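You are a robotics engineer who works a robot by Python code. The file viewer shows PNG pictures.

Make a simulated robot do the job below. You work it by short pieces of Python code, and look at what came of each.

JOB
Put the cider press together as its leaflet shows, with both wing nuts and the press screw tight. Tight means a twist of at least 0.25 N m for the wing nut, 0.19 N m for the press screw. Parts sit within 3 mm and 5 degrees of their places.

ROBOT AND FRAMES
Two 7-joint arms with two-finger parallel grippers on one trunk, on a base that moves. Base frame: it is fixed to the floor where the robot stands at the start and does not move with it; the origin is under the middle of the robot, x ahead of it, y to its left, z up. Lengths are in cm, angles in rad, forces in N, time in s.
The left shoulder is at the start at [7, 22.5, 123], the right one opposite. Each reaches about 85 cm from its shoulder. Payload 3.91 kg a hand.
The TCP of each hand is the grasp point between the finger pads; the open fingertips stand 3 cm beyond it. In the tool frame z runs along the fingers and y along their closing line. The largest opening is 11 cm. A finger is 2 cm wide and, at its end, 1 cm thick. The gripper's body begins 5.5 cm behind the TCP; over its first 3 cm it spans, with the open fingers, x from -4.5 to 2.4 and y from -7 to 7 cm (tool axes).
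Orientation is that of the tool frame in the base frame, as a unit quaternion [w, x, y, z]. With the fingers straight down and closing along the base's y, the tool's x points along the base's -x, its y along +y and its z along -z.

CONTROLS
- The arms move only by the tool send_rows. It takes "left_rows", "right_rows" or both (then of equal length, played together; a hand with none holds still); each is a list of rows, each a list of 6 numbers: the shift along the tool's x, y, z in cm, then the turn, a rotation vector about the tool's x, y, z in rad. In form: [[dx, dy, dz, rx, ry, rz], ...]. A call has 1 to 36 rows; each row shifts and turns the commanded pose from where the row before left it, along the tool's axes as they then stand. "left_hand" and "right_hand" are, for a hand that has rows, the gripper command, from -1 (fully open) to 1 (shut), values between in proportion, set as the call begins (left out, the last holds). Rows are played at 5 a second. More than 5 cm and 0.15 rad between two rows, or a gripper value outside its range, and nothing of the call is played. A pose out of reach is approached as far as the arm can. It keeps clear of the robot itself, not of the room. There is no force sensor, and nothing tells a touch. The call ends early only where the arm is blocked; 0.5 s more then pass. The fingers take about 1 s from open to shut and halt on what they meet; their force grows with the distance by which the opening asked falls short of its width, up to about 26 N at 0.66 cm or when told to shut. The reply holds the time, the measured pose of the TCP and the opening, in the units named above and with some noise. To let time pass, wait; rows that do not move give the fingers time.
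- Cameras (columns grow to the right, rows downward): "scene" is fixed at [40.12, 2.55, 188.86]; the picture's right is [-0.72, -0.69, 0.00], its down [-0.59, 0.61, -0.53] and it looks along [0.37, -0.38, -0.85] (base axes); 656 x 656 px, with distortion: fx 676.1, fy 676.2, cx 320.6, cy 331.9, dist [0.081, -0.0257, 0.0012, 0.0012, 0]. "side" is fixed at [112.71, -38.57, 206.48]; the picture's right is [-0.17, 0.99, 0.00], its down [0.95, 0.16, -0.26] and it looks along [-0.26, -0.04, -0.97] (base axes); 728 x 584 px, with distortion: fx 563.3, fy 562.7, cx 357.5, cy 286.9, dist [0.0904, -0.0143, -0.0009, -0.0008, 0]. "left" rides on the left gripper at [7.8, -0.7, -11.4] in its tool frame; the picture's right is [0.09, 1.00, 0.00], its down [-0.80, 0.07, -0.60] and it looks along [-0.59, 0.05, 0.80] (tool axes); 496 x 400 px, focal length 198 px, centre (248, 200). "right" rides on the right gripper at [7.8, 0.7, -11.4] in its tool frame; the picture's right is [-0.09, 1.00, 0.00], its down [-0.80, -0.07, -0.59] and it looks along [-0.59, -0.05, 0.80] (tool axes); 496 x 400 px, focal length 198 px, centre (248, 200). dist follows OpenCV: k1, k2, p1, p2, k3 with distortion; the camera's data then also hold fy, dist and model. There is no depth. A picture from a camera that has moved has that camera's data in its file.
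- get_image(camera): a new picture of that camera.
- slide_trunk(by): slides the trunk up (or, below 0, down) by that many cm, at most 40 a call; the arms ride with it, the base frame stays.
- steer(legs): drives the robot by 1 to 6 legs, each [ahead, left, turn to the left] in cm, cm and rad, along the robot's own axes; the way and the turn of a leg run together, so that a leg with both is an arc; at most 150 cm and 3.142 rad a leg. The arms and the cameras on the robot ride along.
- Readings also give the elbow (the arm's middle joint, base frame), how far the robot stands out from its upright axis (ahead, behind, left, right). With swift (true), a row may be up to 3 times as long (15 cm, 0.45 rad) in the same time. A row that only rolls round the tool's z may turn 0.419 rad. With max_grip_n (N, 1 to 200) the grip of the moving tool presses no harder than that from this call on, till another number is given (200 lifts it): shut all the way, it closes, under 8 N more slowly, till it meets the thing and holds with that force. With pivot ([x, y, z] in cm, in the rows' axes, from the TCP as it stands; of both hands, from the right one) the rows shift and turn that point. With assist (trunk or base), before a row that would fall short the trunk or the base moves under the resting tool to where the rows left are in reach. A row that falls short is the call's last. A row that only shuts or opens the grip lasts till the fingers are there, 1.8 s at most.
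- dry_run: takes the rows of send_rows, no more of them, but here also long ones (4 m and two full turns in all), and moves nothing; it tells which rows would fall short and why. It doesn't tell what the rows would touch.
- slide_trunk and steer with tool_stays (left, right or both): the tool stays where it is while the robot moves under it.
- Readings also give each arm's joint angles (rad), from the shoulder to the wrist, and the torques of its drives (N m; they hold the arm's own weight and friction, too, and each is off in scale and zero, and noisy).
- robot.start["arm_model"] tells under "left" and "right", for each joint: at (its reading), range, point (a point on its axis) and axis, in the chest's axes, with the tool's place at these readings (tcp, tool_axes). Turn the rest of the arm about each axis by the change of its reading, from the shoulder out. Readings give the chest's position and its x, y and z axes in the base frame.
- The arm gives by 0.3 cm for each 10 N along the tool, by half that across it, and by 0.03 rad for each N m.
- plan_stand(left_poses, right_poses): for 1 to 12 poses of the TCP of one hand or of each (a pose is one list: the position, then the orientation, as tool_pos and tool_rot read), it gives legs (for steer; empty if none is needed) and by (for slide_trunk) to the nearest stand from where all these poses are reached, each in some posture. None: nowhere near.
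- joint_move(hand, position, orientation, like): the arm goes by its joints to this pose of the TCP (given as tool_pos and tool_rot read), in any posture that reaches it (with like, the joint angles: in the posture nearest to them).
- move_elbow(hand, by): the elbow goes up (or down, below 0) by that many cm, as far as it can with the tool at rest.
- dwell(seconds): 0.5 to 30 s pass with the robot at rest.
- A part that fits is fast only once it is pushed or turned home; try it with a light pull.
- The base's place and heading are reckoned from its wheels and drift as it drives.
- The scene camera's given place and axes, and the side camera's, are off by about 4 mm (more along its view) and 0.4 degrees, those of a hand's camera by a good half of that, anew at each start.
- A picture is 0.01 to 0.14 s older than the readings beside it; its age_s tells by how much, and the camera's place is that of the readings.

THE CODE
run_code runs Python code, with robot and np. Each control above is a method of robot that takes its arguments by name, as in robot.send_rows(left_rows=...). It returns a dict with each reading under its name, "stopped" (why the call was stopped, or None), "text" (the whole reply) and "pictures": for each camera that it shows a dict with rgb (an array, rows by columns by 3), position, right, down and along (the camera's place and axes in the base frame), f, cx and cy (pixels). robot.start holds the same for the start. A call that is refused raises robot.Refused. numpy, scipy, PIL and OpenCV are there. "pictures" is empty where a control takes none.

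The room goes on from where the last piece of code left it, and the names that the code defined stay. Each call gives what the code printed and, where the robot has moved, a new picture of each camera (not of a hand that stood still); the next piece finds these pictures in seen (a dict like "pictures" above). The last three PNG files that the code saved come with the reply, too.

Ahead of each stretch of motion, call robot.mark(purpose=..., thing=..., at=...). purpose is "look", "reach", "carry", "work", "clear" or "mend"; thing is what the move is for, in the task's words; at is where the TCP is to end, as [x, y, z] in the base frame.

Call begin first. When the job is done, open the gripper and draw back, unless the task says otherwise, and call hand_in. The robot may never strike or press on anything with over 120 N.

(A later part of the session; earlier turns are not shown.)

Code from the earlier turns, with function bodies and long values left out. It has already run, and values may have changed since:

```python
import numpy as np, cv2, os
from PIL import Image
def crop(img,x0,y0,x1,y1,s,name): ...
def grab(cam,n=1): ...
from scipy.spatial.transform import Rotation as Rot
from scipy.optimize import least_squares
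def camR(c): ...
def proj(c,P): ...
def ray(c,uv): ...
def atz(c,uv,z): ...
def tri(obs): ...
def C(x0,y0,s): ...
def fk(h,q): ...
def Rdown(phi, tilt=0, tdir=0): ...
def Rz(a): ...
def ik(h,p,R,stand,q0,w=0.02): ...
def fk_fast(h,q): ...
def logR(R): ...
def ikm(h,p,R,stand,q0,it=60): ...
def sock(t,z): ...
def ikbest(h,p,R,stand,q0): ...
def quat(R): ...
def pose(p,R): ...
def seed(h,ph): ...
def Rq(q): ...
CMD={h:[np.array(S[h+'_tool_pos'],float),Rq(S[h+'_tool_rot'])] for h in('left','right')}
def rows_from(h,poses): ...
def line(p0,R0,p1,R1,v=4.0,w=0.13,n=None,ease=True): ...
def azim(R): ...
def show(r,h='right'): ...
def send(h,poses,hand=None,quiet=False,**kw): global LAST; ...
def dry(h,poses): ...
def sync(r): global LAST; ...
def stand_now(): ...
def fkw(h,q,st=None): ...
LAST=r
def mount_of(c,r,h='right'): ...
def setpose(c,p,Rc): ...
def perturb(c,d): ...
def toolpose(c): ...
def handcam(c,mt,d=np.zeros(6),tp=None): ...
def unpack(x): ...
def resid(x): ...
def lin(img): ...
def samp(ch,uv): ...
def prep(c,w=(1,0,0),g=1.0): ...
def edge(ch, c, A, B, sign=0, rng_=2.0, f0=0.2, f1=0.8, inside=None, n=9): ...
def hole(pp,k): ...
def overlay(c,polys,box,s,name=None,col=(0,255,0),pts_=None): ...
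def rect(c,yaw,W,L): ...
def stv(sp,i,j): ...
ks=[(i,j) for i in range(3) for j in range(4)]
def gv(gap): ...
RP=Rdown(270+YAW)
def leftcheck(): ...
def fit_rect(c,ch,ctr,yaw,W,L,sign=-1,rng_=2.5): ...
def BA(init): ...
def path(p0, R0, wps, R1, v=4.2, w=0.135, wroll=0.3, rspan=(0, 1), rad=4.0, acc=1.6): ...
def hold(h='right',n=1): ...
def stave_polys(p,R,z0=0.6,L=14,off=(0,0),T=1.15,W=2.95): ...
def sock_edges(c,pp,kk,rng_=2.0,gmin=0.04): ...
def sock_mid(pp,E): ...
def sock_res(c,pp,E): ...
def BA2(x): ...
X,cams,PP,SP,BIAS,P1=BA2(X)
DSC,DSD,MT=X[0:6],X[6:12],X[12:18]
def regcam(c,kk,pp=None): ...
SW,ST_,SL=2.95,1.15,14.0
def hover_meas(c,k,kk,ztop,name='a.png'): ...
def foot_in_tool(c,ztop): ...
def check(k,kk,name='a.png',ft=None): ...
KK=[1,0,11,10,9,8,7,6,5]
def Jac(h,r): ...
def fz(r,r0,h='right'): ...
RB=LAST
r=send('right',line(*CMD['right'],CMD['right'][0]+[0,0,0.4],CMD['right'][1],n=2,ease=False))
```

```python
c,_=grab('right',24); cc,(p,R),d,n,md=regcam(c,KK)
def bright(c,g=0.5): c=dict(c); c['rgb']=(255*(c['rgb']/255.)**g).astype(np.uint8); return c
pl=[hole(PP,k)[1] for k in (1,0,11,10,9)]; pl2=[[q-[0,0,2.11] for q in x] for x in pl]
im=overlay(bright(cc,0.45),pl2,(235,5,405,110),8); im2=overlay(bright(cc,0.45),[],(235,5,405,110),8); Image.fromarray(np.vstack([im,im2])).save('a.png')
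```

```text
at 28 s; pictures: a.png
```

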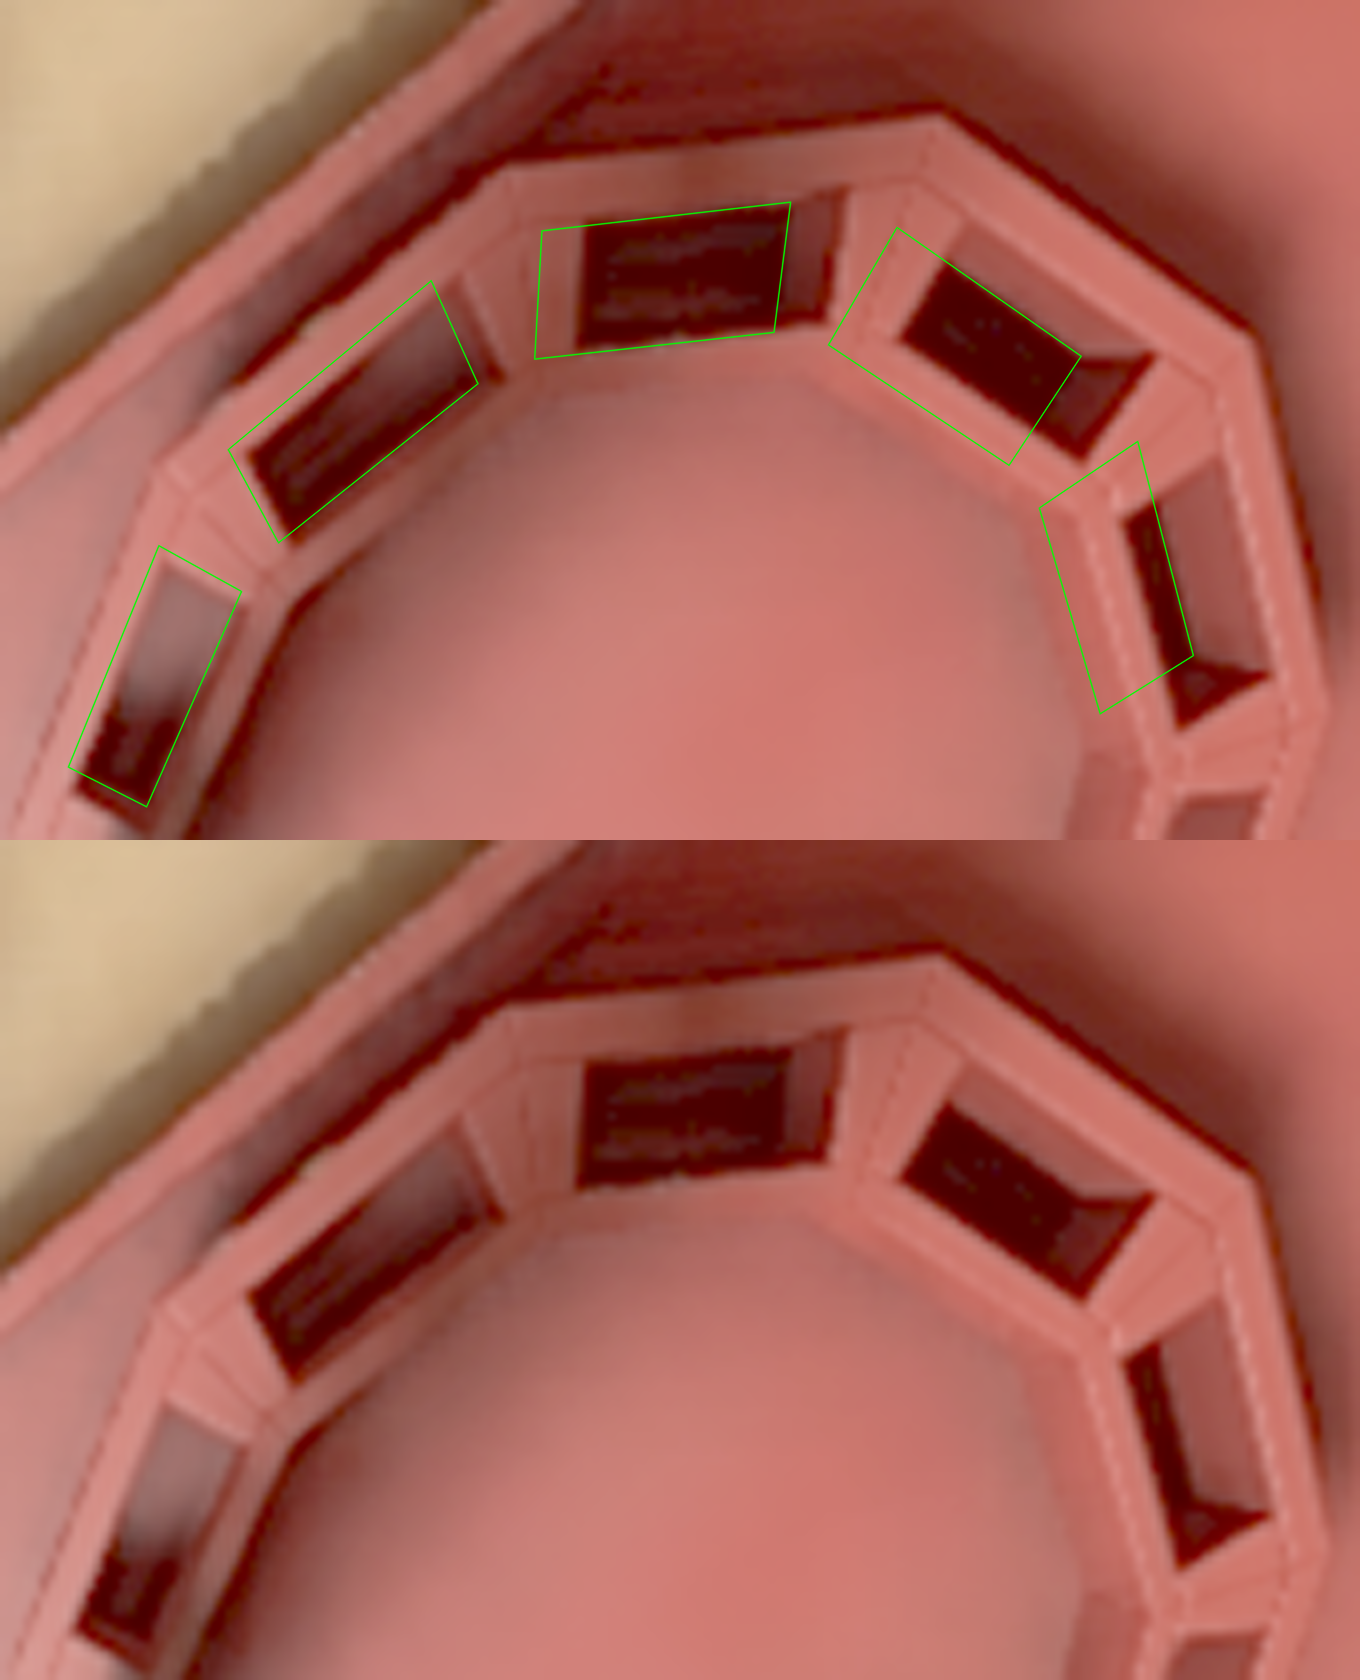

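```python
p=CMD['right'][0]+[0.05,0,0]; p[2]=94.9
r=send('right',line(*CMD['right'],p,CMD['right'][1],n=5)); print('Fz',fz(r,RB),'cmd z',CMD['right'][0][2])
check(2,KK)
p[2]=96.65
r=send('right',line(*CMD['right'],p,CMD['right'][1],n=4)); print('Fz',fz(r,RB),'cmd z',CMD['right'][0][2])
check(2,KK,'b.png');
```

```text
t 29.8 pos [ 82.93 -47.67  96.31] az 331.98 err [0.07 0.24 1.41] rot err [-0.008 -0.    -0.002] gap 1.09 stop None
   q [1.744, 0.613, -2.194, 1.513, -1.059, 0.166, -0.194] tq [6.46, -0.92, 0.46, -0.66, 1.05, 0.01, -0.1] el [62.86, -63.76, 136.39] chest [31.02, -24.57, 132.96]
Fz 26.6 cmd z 94.9
reg [-0.168  0.093 -0.043  0.     0.     0.   ] 33 0.2 tool [ 82.862 -47.76   96.381] tool-cmd [0.003 0.151 1.481] foot-socket [-0.011  0.043 -2.129]
t 31.2 pos [ 83.01 -47.83  96.66] az 332.09 err [0.15 0.08 0.01] rot err [-0.002  0.002 -0.   ] gap 1.09 stop None
   q [1.758, 0.635, -2.189, 1.543, -1.066, 0.161, -0.19] tq [18.74, -1.3, 6.66, -2.24, 0.09, 0.34, -0.14] el [62.3, -64.16, 136.56] chest [31.42, -24.55, 133.12]
Fz 0.4 cmd z 96.65
reg [-0.182 -0.016 -0.    -0.     0.001  0.001] 34 0.24 tool [ 82.824 -47.931  96.802] tool-cmd [-0.036 -0.021  0.152] foot-socket [-0.033 -0.04  -1.708]
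at 31 s; pictures: scene, side, a.png, b.png
```

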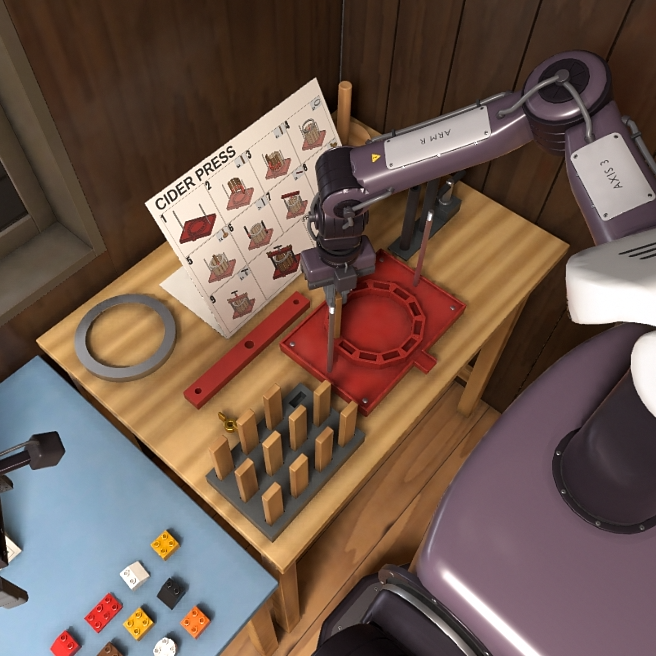

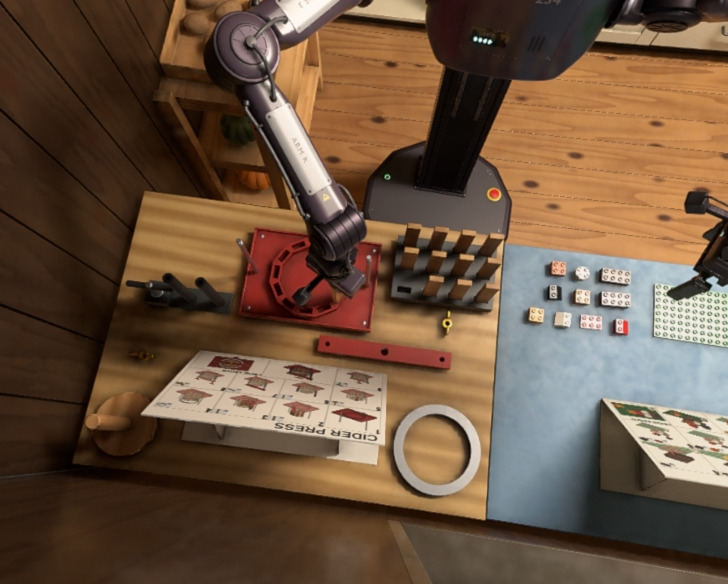

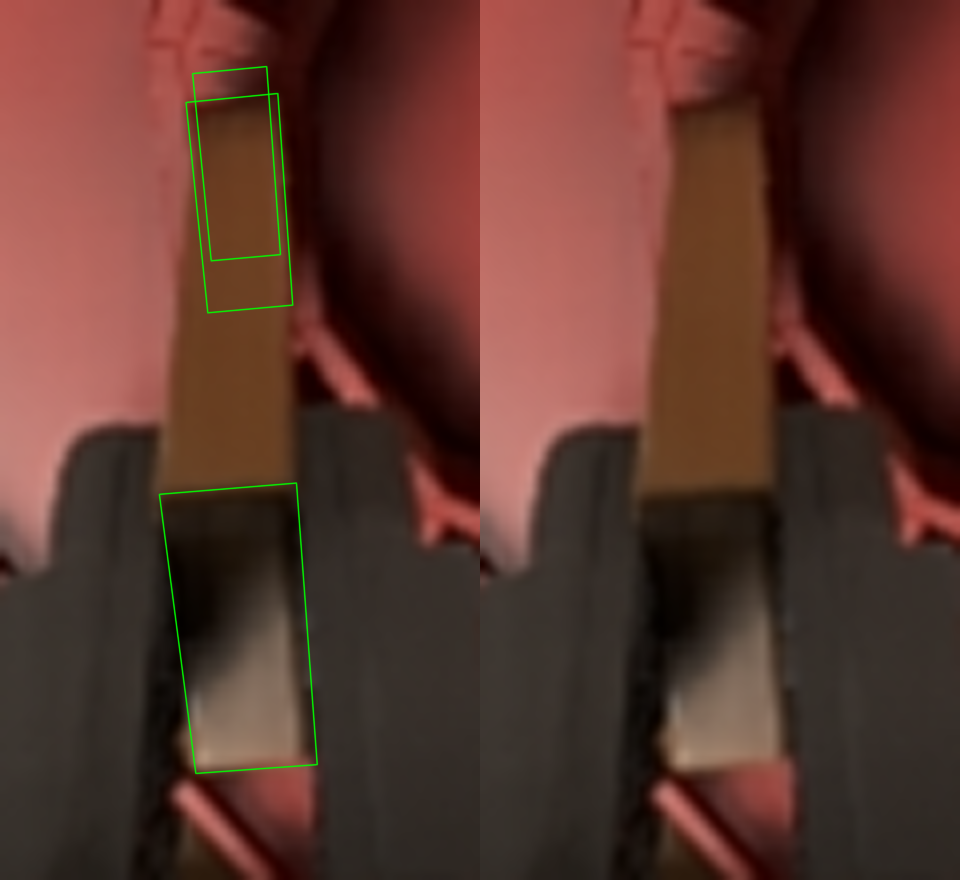

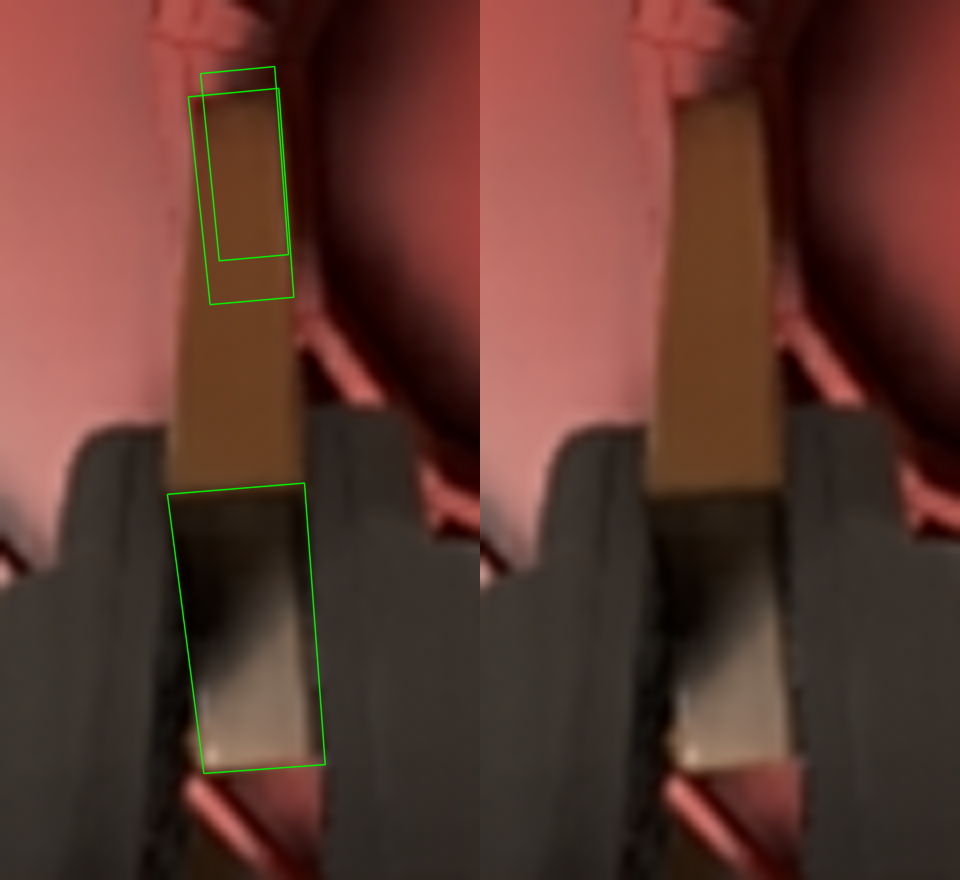

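```python
def boxpts(x0,x1,y0,y1,z0,z1,st=0.7):
    g=[np.linspace(a,b,max(2,int(np.ceil((b-a)/st))+1)) for a,b in((x0,x1),(y0,y1),(z0,z1))]
    P=np.array(np.meshgrid(*g,indexing='ij')).reshape(3,-1).T
    m=np.zeros(len(P),bool)
    for i,(a,b) in enumerate(((x0,x1),(y0,y1),(z0,z1))): m|=np.isclose(P[:,i],a)|np.isclose(P[:,i],b)
    return P[m]
def handpts(gap):
    g=gap/2; o={}
    o['fing']=np.vstack([boxpts(-1,1,g,g+1,1,3),boxpts(-1,1,-g-1,-g,1,3),boxpts(-1,1,g,g+1.7,-5.5,1),boxpts(-1,1,-g-1.7,-g,-5.5,1)])
    o['body']=np.vstack([boxpts(-2.4,2.4,-7,7,-8.5,-5.5),boxpts(-4.5,-2.4,-2,2,-9,-5.5),boxpts(-3.5,3.5,-7,7,-11,-8.5,1.2),boxpts(-4.5,4.5,-4.5,4.5,-22,-11,1.5)])
    o['cam']=boxpts(6,9.8,-1.3,2.7,-14,-9.5,1.0)
    return o
def sd_box(P,c,yaw,hx,hy,z0,z1):
    q=(P-[c[0],c[1],(z0+z1)/2])@Rz(yaw); d=np.abs(q)-[hx,hy,(z1-z0)/2]
    return np.linalg.norm(np.maximum(d,0),axis=1)+np.minimum(d.max(1),0)
def sd_cyl(P,c,r,z0,z1,rin=None):
    rr=np.hypot(P[:,0]-c[0],P[:,1]-c[1]); dr=rr-r if rin is None else np.abs(rr-(r+rin)/2)-(r-rin)/2
    d=np.c_[dr,np.abs(P[:,2]-(z0+z1)/2)-(z1-z0)/2]; return np.linalg.norm(np.maximum(d,0),axis=1)+np.minimum(d.max(1),0)
def sd_leaf(P):
    a=np.array([97.6,-34.3,80.3]);b=np.array([99.3,-76.3,80.3]);c=np.array([112.5,-33.7,106.4])
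    u=(b-a);lu=np.linalg.norm(u);u/=lu;v=c-a;v-=u*(v@u);lv=np.linalg.norm(v);v/=lv;n=np.cross(u,v)
    q=P-a;d=np.c_[np.abs(q@u-lu/2)-lu/2,np.abs(q@v-lv/2)-lv/2,np.abs(q@n)-0.2]; return np.linalg.norm(np.maximum(d,0),axis=1)
RACK=set(ks)-{(2,0)}; PLACED={2}
def obstacles(skip=()):
    O={'rodL':lambda P:sd_cyl(P,P1['rodLtop'],0.5,81,102.85),'rodR':lambda P:sd_cyl(P,P1['rodRtop'],0.5,81,102.85),
       'sl1':lambda P:sd_cyl(P,P1['sl1'],1.1,80,97.8),'sl2':lambda P:sd_cyl(P,P1['sl2'],1.1,80,97.8),'leaf':sd_leaf}
    for ij in RACK: O['r%d%d'%ij]=lambda P,ij=ij:sd_box(P,stv(SP,*ij),SP[3],0.6,1.5,80,94.46)
    for k in PLACED: O['s%d'%k]=lambda P,k=k:sd_box(P,hole(PP,k)[0],PP[2]+np.radians(30*k),0.6,1.5,82,95.85)
    return {k:v for k,v in O.items() if k not in skip}
def clearance(poses,parts,O,start=None,thr=2.5,sub=3):
    pr=[start or CMD['right']]+list(poses); best={}
    for i in range(len(pr)-1):
        for p,R in line(*pr[i],*pr[i+1],n=sub,ease=False):
            for pn,pt in parts.items():
                W=p+pt@R.T
                for on,f in O.items():
                    d=f(W).min()
                    if d<thr and d<best.get((pn,on),(9,))[0]: best[(pn,on)]=(round(float(d),2),i)
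    return dict(sorted(best.items(),key=lambda kv:kv[1]))
def camaz(k): return np.degrees(PP[2])+30*k+(-90 if k in(2,1,0,11,10,9) else 90)
ZC=101.6
def ret_path(vias,ij,zg=94.9,start=None,zc=ZC):
    p0,R0=start or CMD['right']; t=stv(SP,*ij)
    return path(p0,R0,[(p0[0],p0[1],zc)]+[(x,y,zc) for x,y in vias]+[(t[0],t[1],zc),(t[0],t[1],zg)],RP,rspan=(0.14,0.75),rad=[1.8]+[6]*len(vias)+[3])
def carry_path(vias,k,zh=99.3,start=None,rspan=(0.3,0.85),zc=ZC,rad=None):
    p0,R0=start or CMD['right']; t=hole(PP,k)[0]
    return path(p0,R0,[(p0[0],p0[1],zc)]+[(x,y,zc) for x,y in vias]+[(t[0],t[1],zc),(t[0],t[1],zh)],Rdown(camaz(k)),rspan=rspan,rad=rad or ([2.5]+[6]*len(vias)+[1.0]))
def held(zt=0.57): 
    o=handpts(1.1); o['stave']=boxpts(-1.5,1.5,-.6,.6,zt,zt+14); return o
RP=Rdown(270+np.degrees(SP[3]))
PLAN=[((2,1),1,[(84.5,-42)],[(86,-38),(89,-48)]),((2,2),0,[(85,-40)],[(86,-34),(91.5,-51)]),
      ((1,0),11,[(76,-48),(73,-44)],[(73,-45),(81,-55.5)]),((0,0),10,[],[]),((1,1),9,[(73,-44)],[(73,-44),(78,-58)]),
      ((0,1),3,[],[(69,-40),(76.5,-50.5)]),((1,2),4,[(74,-46)],[(72.5,-43)]),((2,3),5,[(73.5,-42)],[(72.5,-34),(69,-48)]),
      ((0,2),6,[],[(66,-42),(66.5,-54)]),((1,3),7,[],[(67.5,-40),(65,-57),(69,-62)]),((0,3),8,[],[(65.5,-45),(65.5,-62),(73,-66.5)])]
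sv=(set(RACK),set(PLACED)); st=[np.array([82.86,-47.9,96.2]),CMD['right'][1]]; kprev=2
for ij,k,v1,v2 in PLAN:
    a=ret_path(v1,ij,start=st); print(ij,k,'ret',len(a),clearance(a,handpts(2.8),obstacles(['s%d'%kprev,'r%d%d'%ij]),st,2.0,2))
    RACK.discard(ij); b=carry_path(v2,k,start=a[-1]); print('     carry',len(b),clearance(b,held(),obstacles(),a[-1],2.0,2))
    PLACED.add(k); st=[np.r_[b[-1][0][:2],96.2],b[-1][1]]; kprev=k
RACK,PLACED=sv
```

```text
(2, 1) 1 ret 13 {('fing', 'rodL'): (1.43, 4), ('body', 'rodL'): (1.64, 0), ('fing', 'r11'): (1.8, 12)}
     carry 11 {('stave', 's2'): (0.93, 9), ('fing', 's2'): (1.49, 10)}
(2, 2) 0 ret 12 {('fing', 's2'): (1.51, 1), ('fing', 'r12'): (1.8, 11)}
     carry 13 {('stave', 's1'): (0.76, 10), ('fing', 's1'): (1.49, 12)}
(1, 0) 11 ret 12 {('fing', 's1'): (1.51, 1), ('fing', 'rodL'): (1.64, 6), ('fing', 'r00'): (1.8, 11)}
     carry 12 {('stave', 's0'): (0.8, 9), ('fing', 's0'): (1.49, 11)}
(0, 0) 10 ret 13 {('fing', 'rodL'): (0.85, 7), ('fing', 's0'): (1.51, 1)}
     carry 15 {('stave', 's11'): (0.86, 12), ('fing', 's11'): (1.49, 14)}
(1, 1) 9 ret 15 {('fing', 's11'): (1.51, 1), ('fing', 'rodL'): (1.51, 8), ('fing', 'r01'): (1.8, 14)}
     carry 19 {('stave', 's10'): (0.93, 17), ('fing', 's10'): (1.49, 18), ('body', 'rodR'): (1.95, 18)}
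(0, 1) 3 ret 19 {('body', 'rodR'): (-0.22, 0), ('fing', 'rodR'): (1.2, 0), ('fing', 's10'): (1.51, 1)}
     carry 18 {('stave', 's2'): (0.93, 16), ('fing', 's2'): (1.49, 17), ('body', 'rodL'): (1.95, 17)}
(1, 2) 4 ret 18 {('body', 'rodL'): (-0.14, 0), ('fing', 'rodL'): (0.86, 2), ('fing', 's2'): (1.51, 1), ('fing', 'r02'): (1.8, 17)}
     carry 14 {('stave', 's3'): (0.93, 12), ('fing', 's3'): (1.49, 13)}
(2, 3) 5 ret 15 {('fing', 'rodL'): (1.28, 4), ('fing', 's3'): (1.51, 1), ('body', 'rodL'): (1.63, 0), ('fing', 'r13'): (1.8, 14)}
     carry 13 {('stave', 's4'): (0.93, 11), ('fing', 's4'): (1.49, 12)}
(0, 2) 6 ret 12 {('fing', 's4'): (1.51, 1)}
     carry 13 {('stave', 's5'): (0.93, 11), ('fing', 's5'): (1.49, 12)}
(1, 3) 7 ret 14 {('fing', 's5'): (1.5, 1), ('fing', 'r03'): (1.8, 13)}
     carry 17 {('stave', 's6'): (0.93, 15), ('fing', 's6'): (1.49, 16)}
(0, 3) 8 ret 15 {('fing', 's6'): (1.5, 1)}
     carry 18 {('stave', 's7'): (0.93, 16), ('stave', 's9'): (0.93, 16), ('fing', 's7'): (1.49, 17), ('fing', 's9'): (1.49, 17)}
at 31 s; pictures: none, as the robot has not moved
```

```python
def release_and_pick(n,ij,v1,kprev,zg=94.9):
    t=stv(SP,*ij)
    robot.mark(purpose='clear',thing='stave %d'%(n-1),at=[float(v) for v in CMD['right'][0][:2]]+[ZC])
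    send('right',hold(),hand=gv(2.8),quiet=True)
    a=ret_path(v1,ij,zg); cl=clearance(a,handpts(2.8),obstacles(['s%d'%kprev,'r%d%d'%ij]),None,2.0,2); print('ret',cl)
    robot.mark(purpose='reach',thing='stave %d'%n,at=[float(t[0]),float(t[1]),zg])
    r=send('right',a)
    assert not r['stopped'] and np.linalg.norm(np.array(r['right_tool_pos'])-CMD['right'][0])<0.5
    r=send('right',hold(),hand=1)
    assert 0.95<r['right_finger_gap']<1.25
    RACK.discard(ij)
    return zg+0.11-SP[2]
def visible(k): return [j for j in range(12) if j not in PLACED and j!=k]
def carry(n,k,v2,zt,kk=None,**kw):
    t=hole(PP,k)[0]; zh=PP[4]+0.9+SL+zt-0.12
    b=carry_path(v2,k,zh,zc=ZC+zt-0.55,**kw); print('carry',clearance(b,held(zt),obstacles(),None,2.0,2))
    tx=robot.dry_run(right_rows=rows_from('right',b))['text']; assert 'every row is in reach' in tx,tx
    robot.mark(purpose='carry',thing='stave %d'%n,at=[float(t[0]),float(t[1]),float(95.83+zt)])
    r=send('right',b); assert not r['stopped']
    c,_=grab('right',8); HOV[k]=(c,CMD['right'][0].copy(),CMD['right'][1].copy())
    return hover_meas(c,k,kk or visible(k),zt)
HOV={}
p=CMD['right'][0].copy(); p[2]=96.15
robot.mark(purpose='work',thing='stave 1',at=[float(v) for v in p])
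r=send('right',line(*CMD['right'],p,CMD['right'][1],n=2)); print('Fz',fz(r,RB))
zt=release_and_pick(2,(2,1),[(85.5,-42)],2)
dv,tp,ok=carry(2,1,[(86,-38),(89,-48)],zt,kk=[0,11,10,9,8,7,6,5])
```

```text
t 31.8 pos [ 82.82 -47.98  96.36] az 332.09 err [-0.04 -0.07  0.21] rot err [-0.002  0.002 -0.   ] gap 1.09 stop None
   q [1.747, 0.63, -2.189, 1.534, -1.061, 0.159, -0.194] tq [17.19, -1.41, 5.91, -1.74, 0.24, 0.03, -0.04] el [62.92, -63.83, 136.08] chest [31.46, -24.61, 133.05]
Fz 3.8
ret {('body', 'rodL'): (1.65, 0), ('fing', 'r11'): (1.8, 13)}
t 36.6 pos [ 78.26 -28.02  94.77] az 272.11 err [ 0.17 -0.13 -0.13] rot err [-0.006 -0.    -0.001] gap 2.79 stop None
   q [1.599, 0.209, -2.005, 1.496, -1.147, 0.056, 1.244] tq [19.33, 0.0, 6.76, -0.82, -0.04, 0.33, -0.1] el [67.35, -51.77, 132.78] chest [31.58, -24.48, 133.07]
t 37.4 pos [ 78.24 -27.97  94.51] az 272.11 err [ 0.15 -0.08 -0.39] rot err [-0.006  0.003 -0.001] gap 1.13 stop None
   q [1.597, 0.209, -2.005, 1.496, -1.147, 0.056, 1.244] tq [19.04, -0.37, 6.95, -0.73, -0.04, 0.26, -0.09] el [67.4, -52.13, 132.92] chest [31.59, -24.49, 133.07]
carry {('stave', 's2'): (0.93, 9), ('fing', 's2'): (1.48, 10)}
t 40.8 pos [ 85.78 -50.76  99.33] az 301.75 err [-0.1  -0.02  0.06] rot err [ 0.001  0.002 -0.005] gap 1.11 stop None
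   q [1.798, 0.635, -2.192, 1.428, -1.112, 0.246, 0.227] tq [19.89, -1.46, 6.86, -2.25, -0.12, 0.22, -0.05] el [62.7, -63.65, 137.64] chest [31.64, -24.52, 133.02]
reg [-0.024 -0.004 -0.008 -0.     0.     0.   ] 31 0.22 foot in tool None 
 foot-socket radial -0.187 tang 0.117 height 0.84 tool-cmd [-0.165 -0.068  0.06 ] tilt [ 0.005  0.004 -0.004]
at 41 s; pictures: scene, right, side, a.png
```

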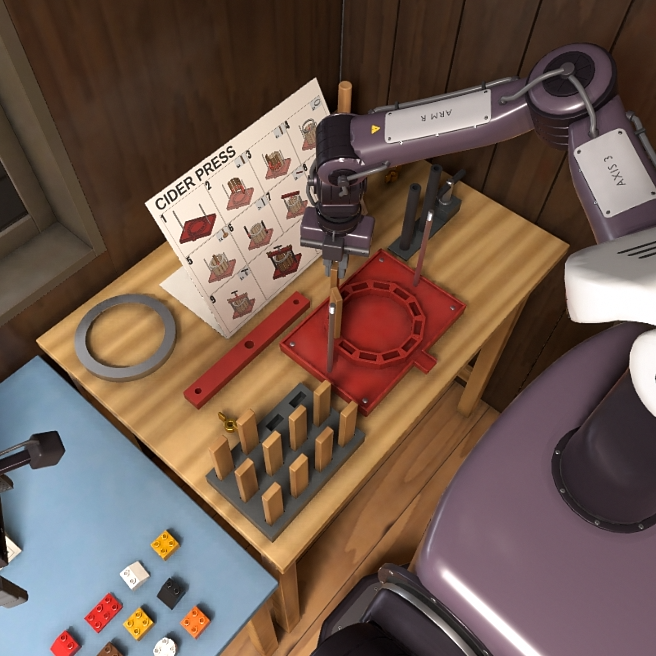

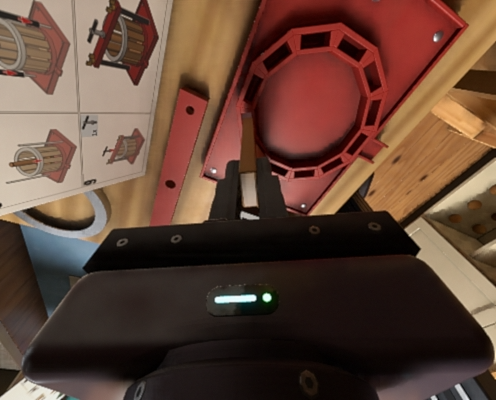

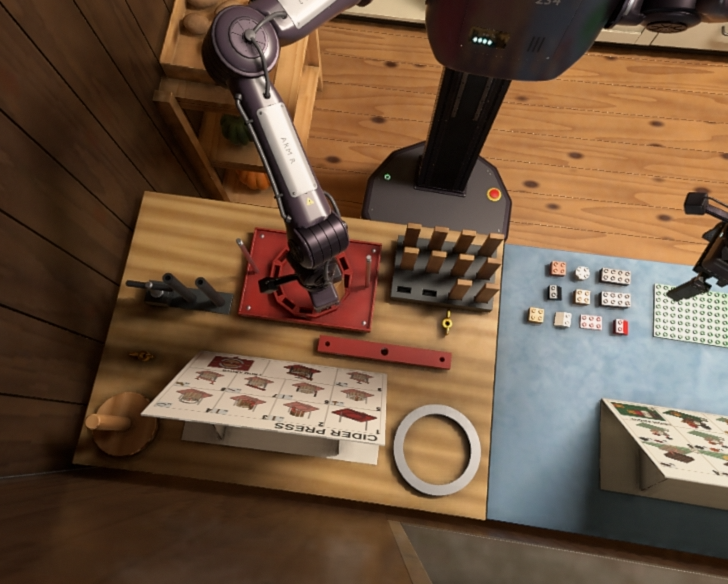

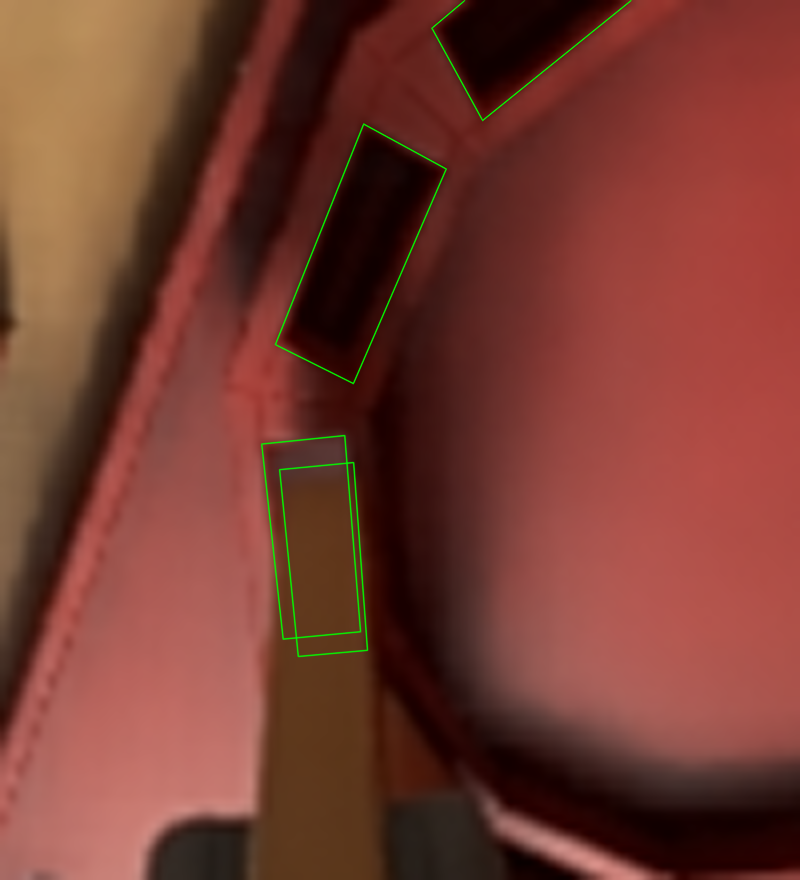

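```python
def foot_in_tool(c,ztop):
    ct=handcam(c,MT,tp=(np.zeros(3),np.eye(3))); ch=prep(c,(0,1,-1)); chl=prep(c,(0.3,0.6,0.1)); zb=ztop+SL; x=np.zeros(2)
    for it in range(4):
        q=lambda x,a,b,z:np.array([x[0]+a*SW/2,x[1]+b*ST_/2,z])
        ins=q(x,1,0,zb-2); rg=4.5 if it==0 else 1.5
        es=[edge(ch,ct,q(x,1,-1,zb-3.5),q(x,1,-1,zb),-1,rg,0.0,0.8,ins),edge(ch,ct,q(x,1,1,zb-3.5),q(x,1,1,zb),-1,rg,0.0,0.8,ins),edge(ch,ct,q(x,1,-1,zb),q(x,1,1,zb),-1,rg,0.3,0.7,ins)]
        mode='chroma'
        if it==3:
            e=edge(chl,ct,q(x,1,-1,zb),q(x,1,1,zb),-1,1.0,0.3,0.7,ins)
            if e and e['g']>0.05: es[2]=e; mode='lum'
        if any(e is None for e in es): return None
        x0=x.copy()
        s=least_squares(lambda y:[(proj(ct,e['P']+[y[0]-x0[0],y[1]-x0[1]+sg*y[2]/2,0])[0]-e['uv'])@e['n'] for e,sg in zip(es,(-1,1,0))],[*x,0]); x=s.x[:2]
    return np.array([x[0],x[1],zb]),round(float(ST_+s.x[2]),2),mode
zt=0.2
c=HOV[1][0]
dv,tp,ok=hover_meas(c,1,[0,11,10,9,8,7,6,5],zt)
c24,_=grab('right',24)
Image.fromarray(cv2.resize(np.rot90(c24['rgb'][0:215,0:175],-1).copy(),None,fx=6,fy=6,interpolation=cv2.INTER_CUBIC)).save('b.png')
```

```text
reg [-0.024 -0.004 -0.008 -0.     0.     0.   ] 31 0.22 foot in tool (array([-0.116,  0.054, 14.2  ]), 1.21, 'chroma') 
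 foot-socket radial -0.239 tang 0.231 height 1.19 tool-cmd [-0.165 -0.068  0.06 ] tilt [ 0.005  0.004 -0.004]
at 41 s; pictures: a.png, b.png
```

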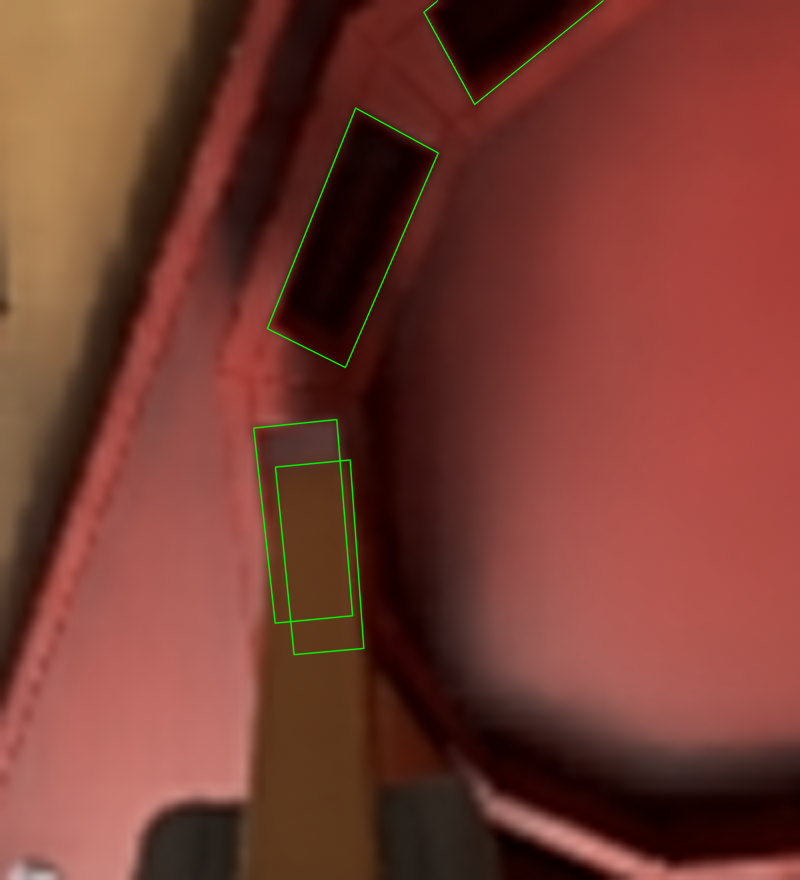

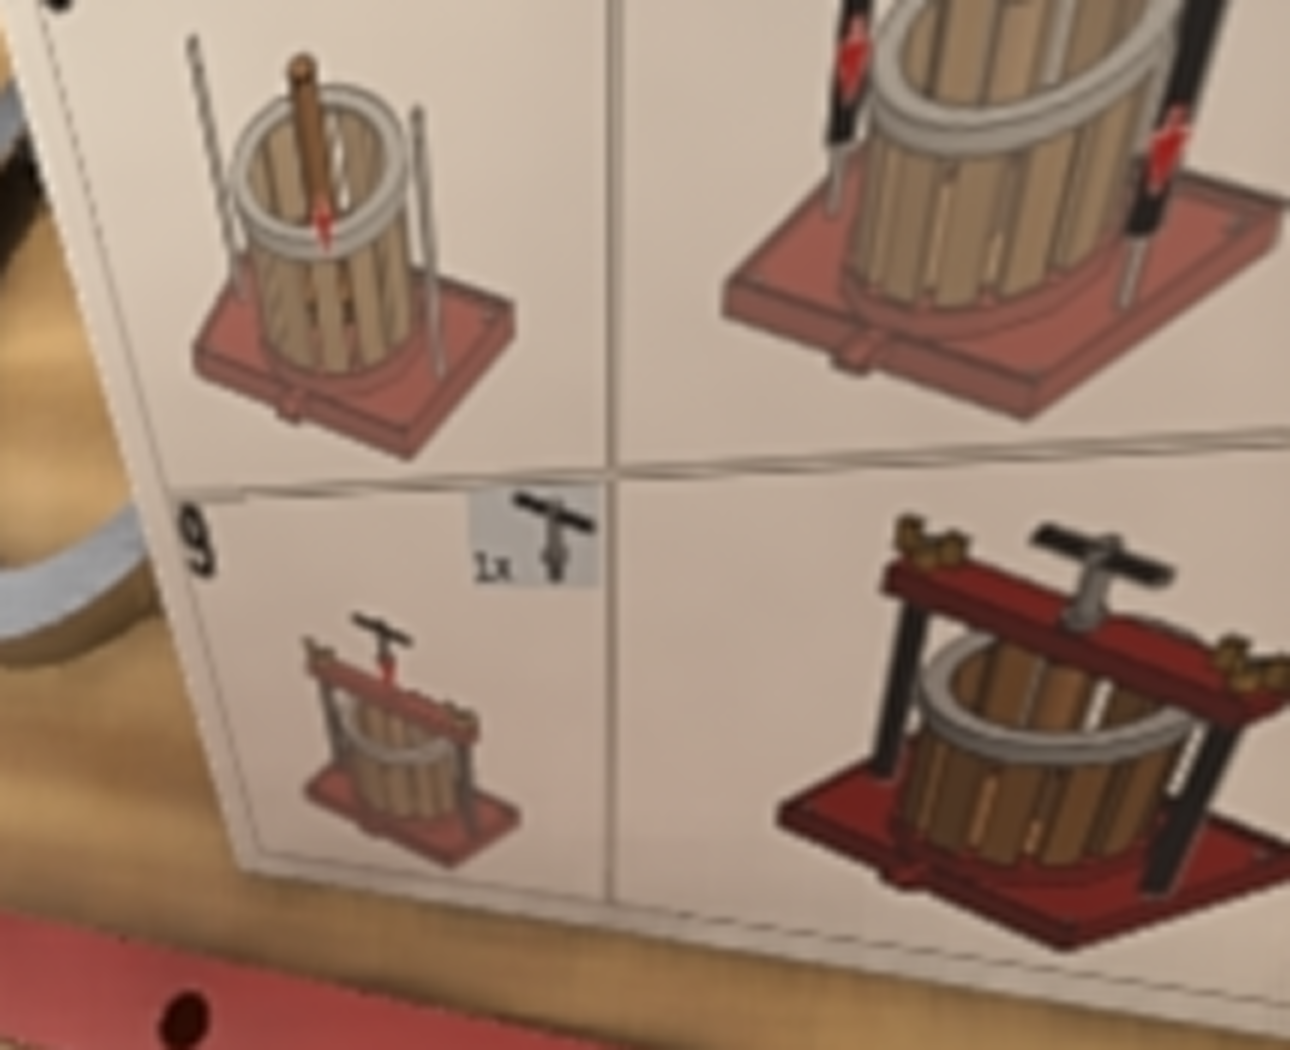

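```python
def enter(k,dv,zt,depth=0.6):
    global RB
    RB=LAST; p0,R0=CMD['right']; h=dv[2]; xy=p0-[dv[0],dv[1],0]
    zs=[max(h-0.45,0.45),0.25,-0.15,-depth]
    r=send('right',[(xy-[0,0,h-z],R0) for z in zs]); F=fz(r,RB); print('enter Fz',F)
    return F
def seat(k,zt,depth=0.6,over=0.35):
    p0,R0=CMD['right']; r=send('right',line(p0,R0,p0-[0,0,2.11-depth+over],R0,n=3)); F=fz(r,RB); print('seat Fz',F)
    c,_=grab('right',6); kk=visible(k)
    if len(kk)>=2:
        cc,(p,R),d,n,md=regcam(c,kk)
    else: p,R=toolpose(c); cc=handcam(c,MT)
    print('seat: tool z %.2f, stave top z %.2f (home 95.83)'%(p[2],p[2]-zt),'tool-socket',(p-hole(PP,k)[0])[:2].round(2))
    PLACED.add(k); return F,p[2]-zt
F=enter(1,dv,zt)
FT=foot_in_tool(HOV[1][0],zt)[0]
check(1,[0,11,10,9,8,7,6,5]);
if F<3.5: seat(1,zt,over=0.55)
```

```text
t 41.9 pos [ 86.26 -50.78  98.15] az 301.75 err [0.05 0.03 0.67] rot err [-0.002 -0.004 -0.005] gap 1.11 stop None
   q [1.763, 0.613, -2.194, 1.382, -1.089, 0.241, 0.216] tq [15.26, -1.62, 4.15, -1.9, 0.3, 0.38, -0.12] el [62.72, -63.25, 136.76] chest [31.36, -24.46, 133.05]
enter Fz 9.6
reg [ 0.092  0.16   0.145  0.     0.    -0.001] 32 0.26 tool [ 86.183 -50.75   98.111] tool-cmd [-0.025  0.061  0.636] foot-socket [ 0.206  0.065 -0.025]
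at 42 s; pictures: scene, right, side, a.png
```

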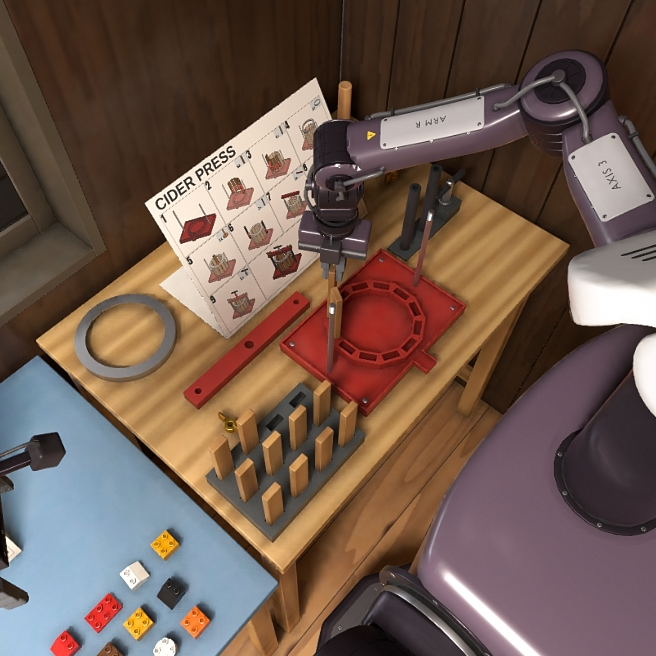

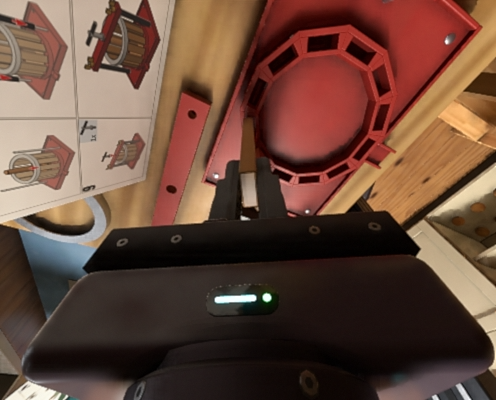

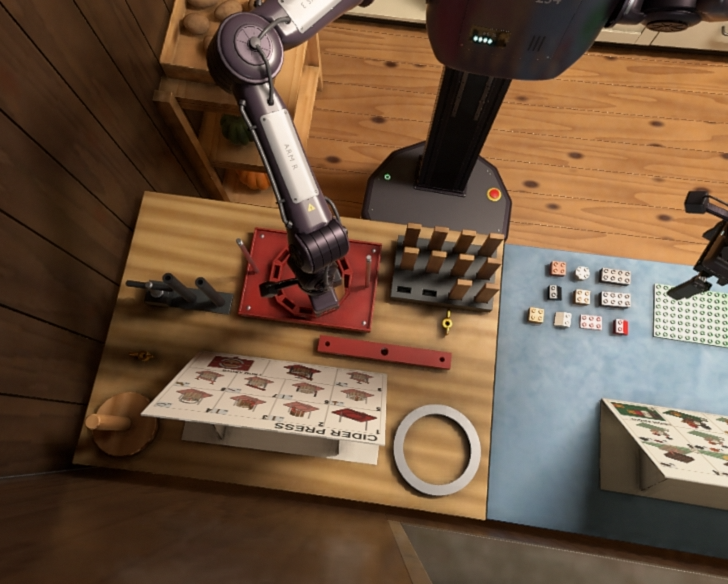

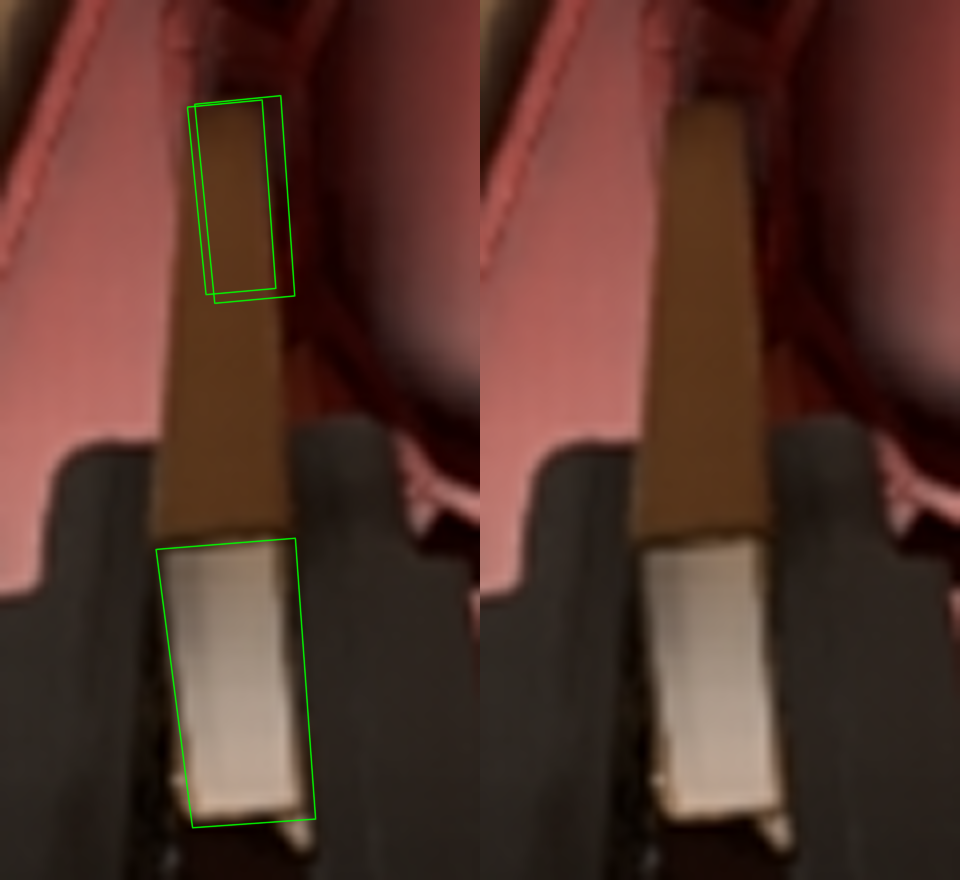

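```python
robot.mark(purpose='mend',thing='stave 2',at=[86.0,-50.9,96.0])
p0,R0=CMD['right']
r=send('right',[(p0+[0,0,0.7],R0),(p0+[-0.19,-0.03,0.9],R0),(p0+[-0.19,-0.03,0.8],R0)])
def remeas(k,zt,kk,ft=None,name='a.png'):
    c,_=grab('right',8); cc,(p,R),d,n,md=regcam(c,kk); o=foot_in_tool(c,zt)
    if ft is None: ft=o[0]
    hc=hole(PP,k)[0]; F=p+R@ft; t=PP[2]+np.radians(30*k); er=np.array([np.cos(t),np.sin(t),0]); et=np.array([-np.sin(t),np.cos(t),0])
    print('reg',d.round(3),n,round(md,2),'foot now',o,'\n foot-socket radial %.3f tang %.3f height %.2f'%((F-hc)@er,(F-hc)@et,F[2]-hc[2]),'tool-cmd',(p-CMD['right'][0]).round(3),'tilt',Rot.from_matrix(R@CMD['right'][1].T).as_rotvec().round(4))
    uv=proj(cc,hc)[0]; bx=(uv[0]-20,uv[1]-25,uv[0]+20,uv[1]+20)
    if name: Image.fromarray(np.hstack([overlay(cc,[hole(PP,k)[1]]+stave_polys(p,R,zt,SL,ft[:2])[1:],bx,12),overlay(bright(cc,0.7),[],bx,12)])).save(name)
    return F-hc
dv=remeas(1,zt,[0,11,10,9,8,7,6,5],FT)
```

```text
t 43.6 pos [ 85.92 -50.72  98.31] az 301.85 err [-0.1   0.12  0.03] rot err [-0.001  0.003 -0.004] gap 1.11 stop None
   q [1.773, 0.627, -2.189, 1.407, -1.1, 0.239, 0.222] tq [20.37, -0.76, 6.82, -2.63, -0.08, 0.19, -0.02] el [62.48, -63.78, 136.83] chest [31.58, -24.66, 132.93]
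reg [-0.079  0.014  0.121 -0.     0.002 -0.   ] 31 0.25 foot now (array([-0.122,  0.04 , 14.2  ]), 1.14, 'chroma') 
 foot-socket radial -0.069 tang 0.203 height 0.26 tool-cmd [-0.132  0.147  0.116] tilt [ 0.001  0.004 -0.004]
at 44 s; pictures: scene, right, side, a.png
```

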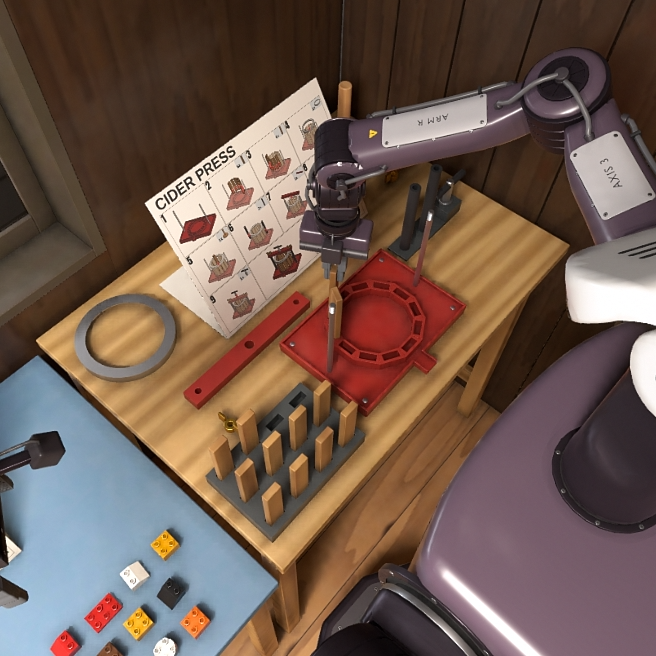

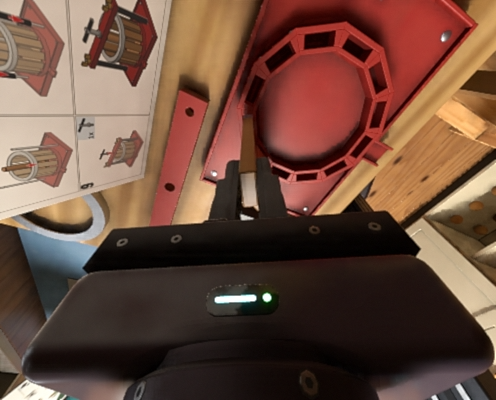

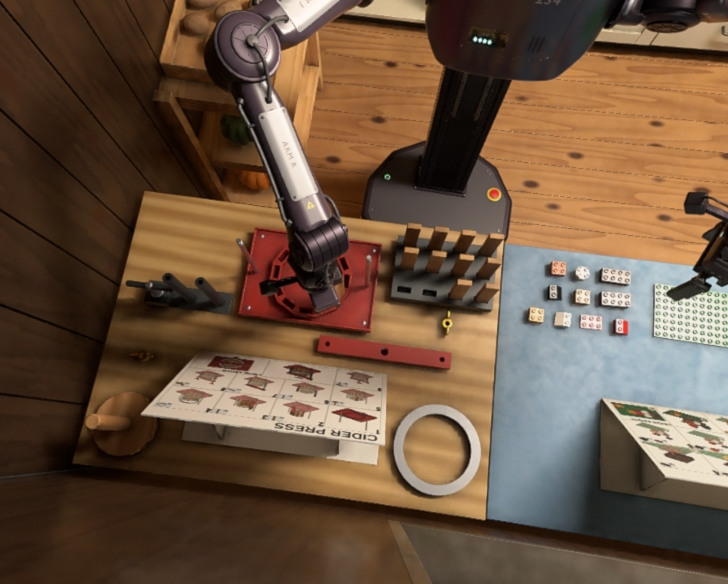

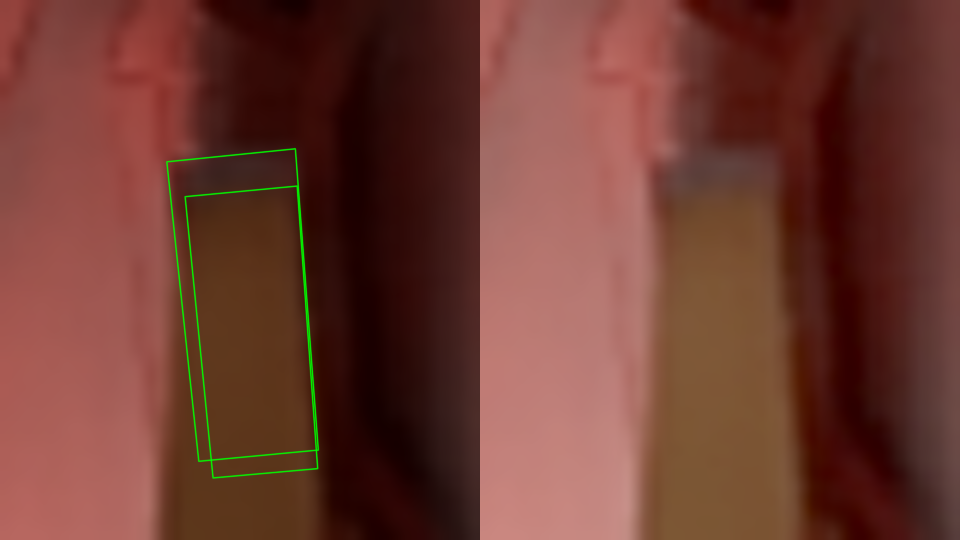

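```python
robot.mark(purpose='carry',thing='stave 2',at=[86.0,-50.9,96.0])
p0,R0=CMD['right']; d=-0.8*np.array([dv[0],dv[1],0])+[0,0,-0.08]; print(d)
r=send('right',line(p0,R0,p0+d,R0,n=2,ease=False))
dv0=dv; dv=remeas(1,zt,[0,11,10,9,8,7,6,5],FT); print('moved',dv-dv0)
```

```text
[ 0.133 -0.109 -0.08 ]
t 44.3 pos [ 86.11 -50.75  98.12] az 301.85 err [-0.04  0.2  -0.08] rot err [-0.001  0.003 -0.004] gap 1.11 stop None
   q [1.77, 0.625, -2.19, 1.398, -1.098, 0.241, 0.215] tq [19.4, -1.42, 6.45, -2.54, 0.03, 0.18, -0.06] el [62.48, -63.78, 136.83] chest [31.58, -24.67, 132.93]
reg [ 0.07   0.101  0.046  0.     0.    -0.   ] 32 0.25 foot now (array([-0.052,  0.037, 14.2  ]), 1.07, 'lum') 
 foot-socket radial -0.021 tang -0.016 height 0.19 tool-cmd [-0.117  0.068  0.134] tilt [ 0.003  0.004 -0.004]
moved [ 0.157 -0.16  -0.062]
at 44 s; pictures: scene, side, a.png
```

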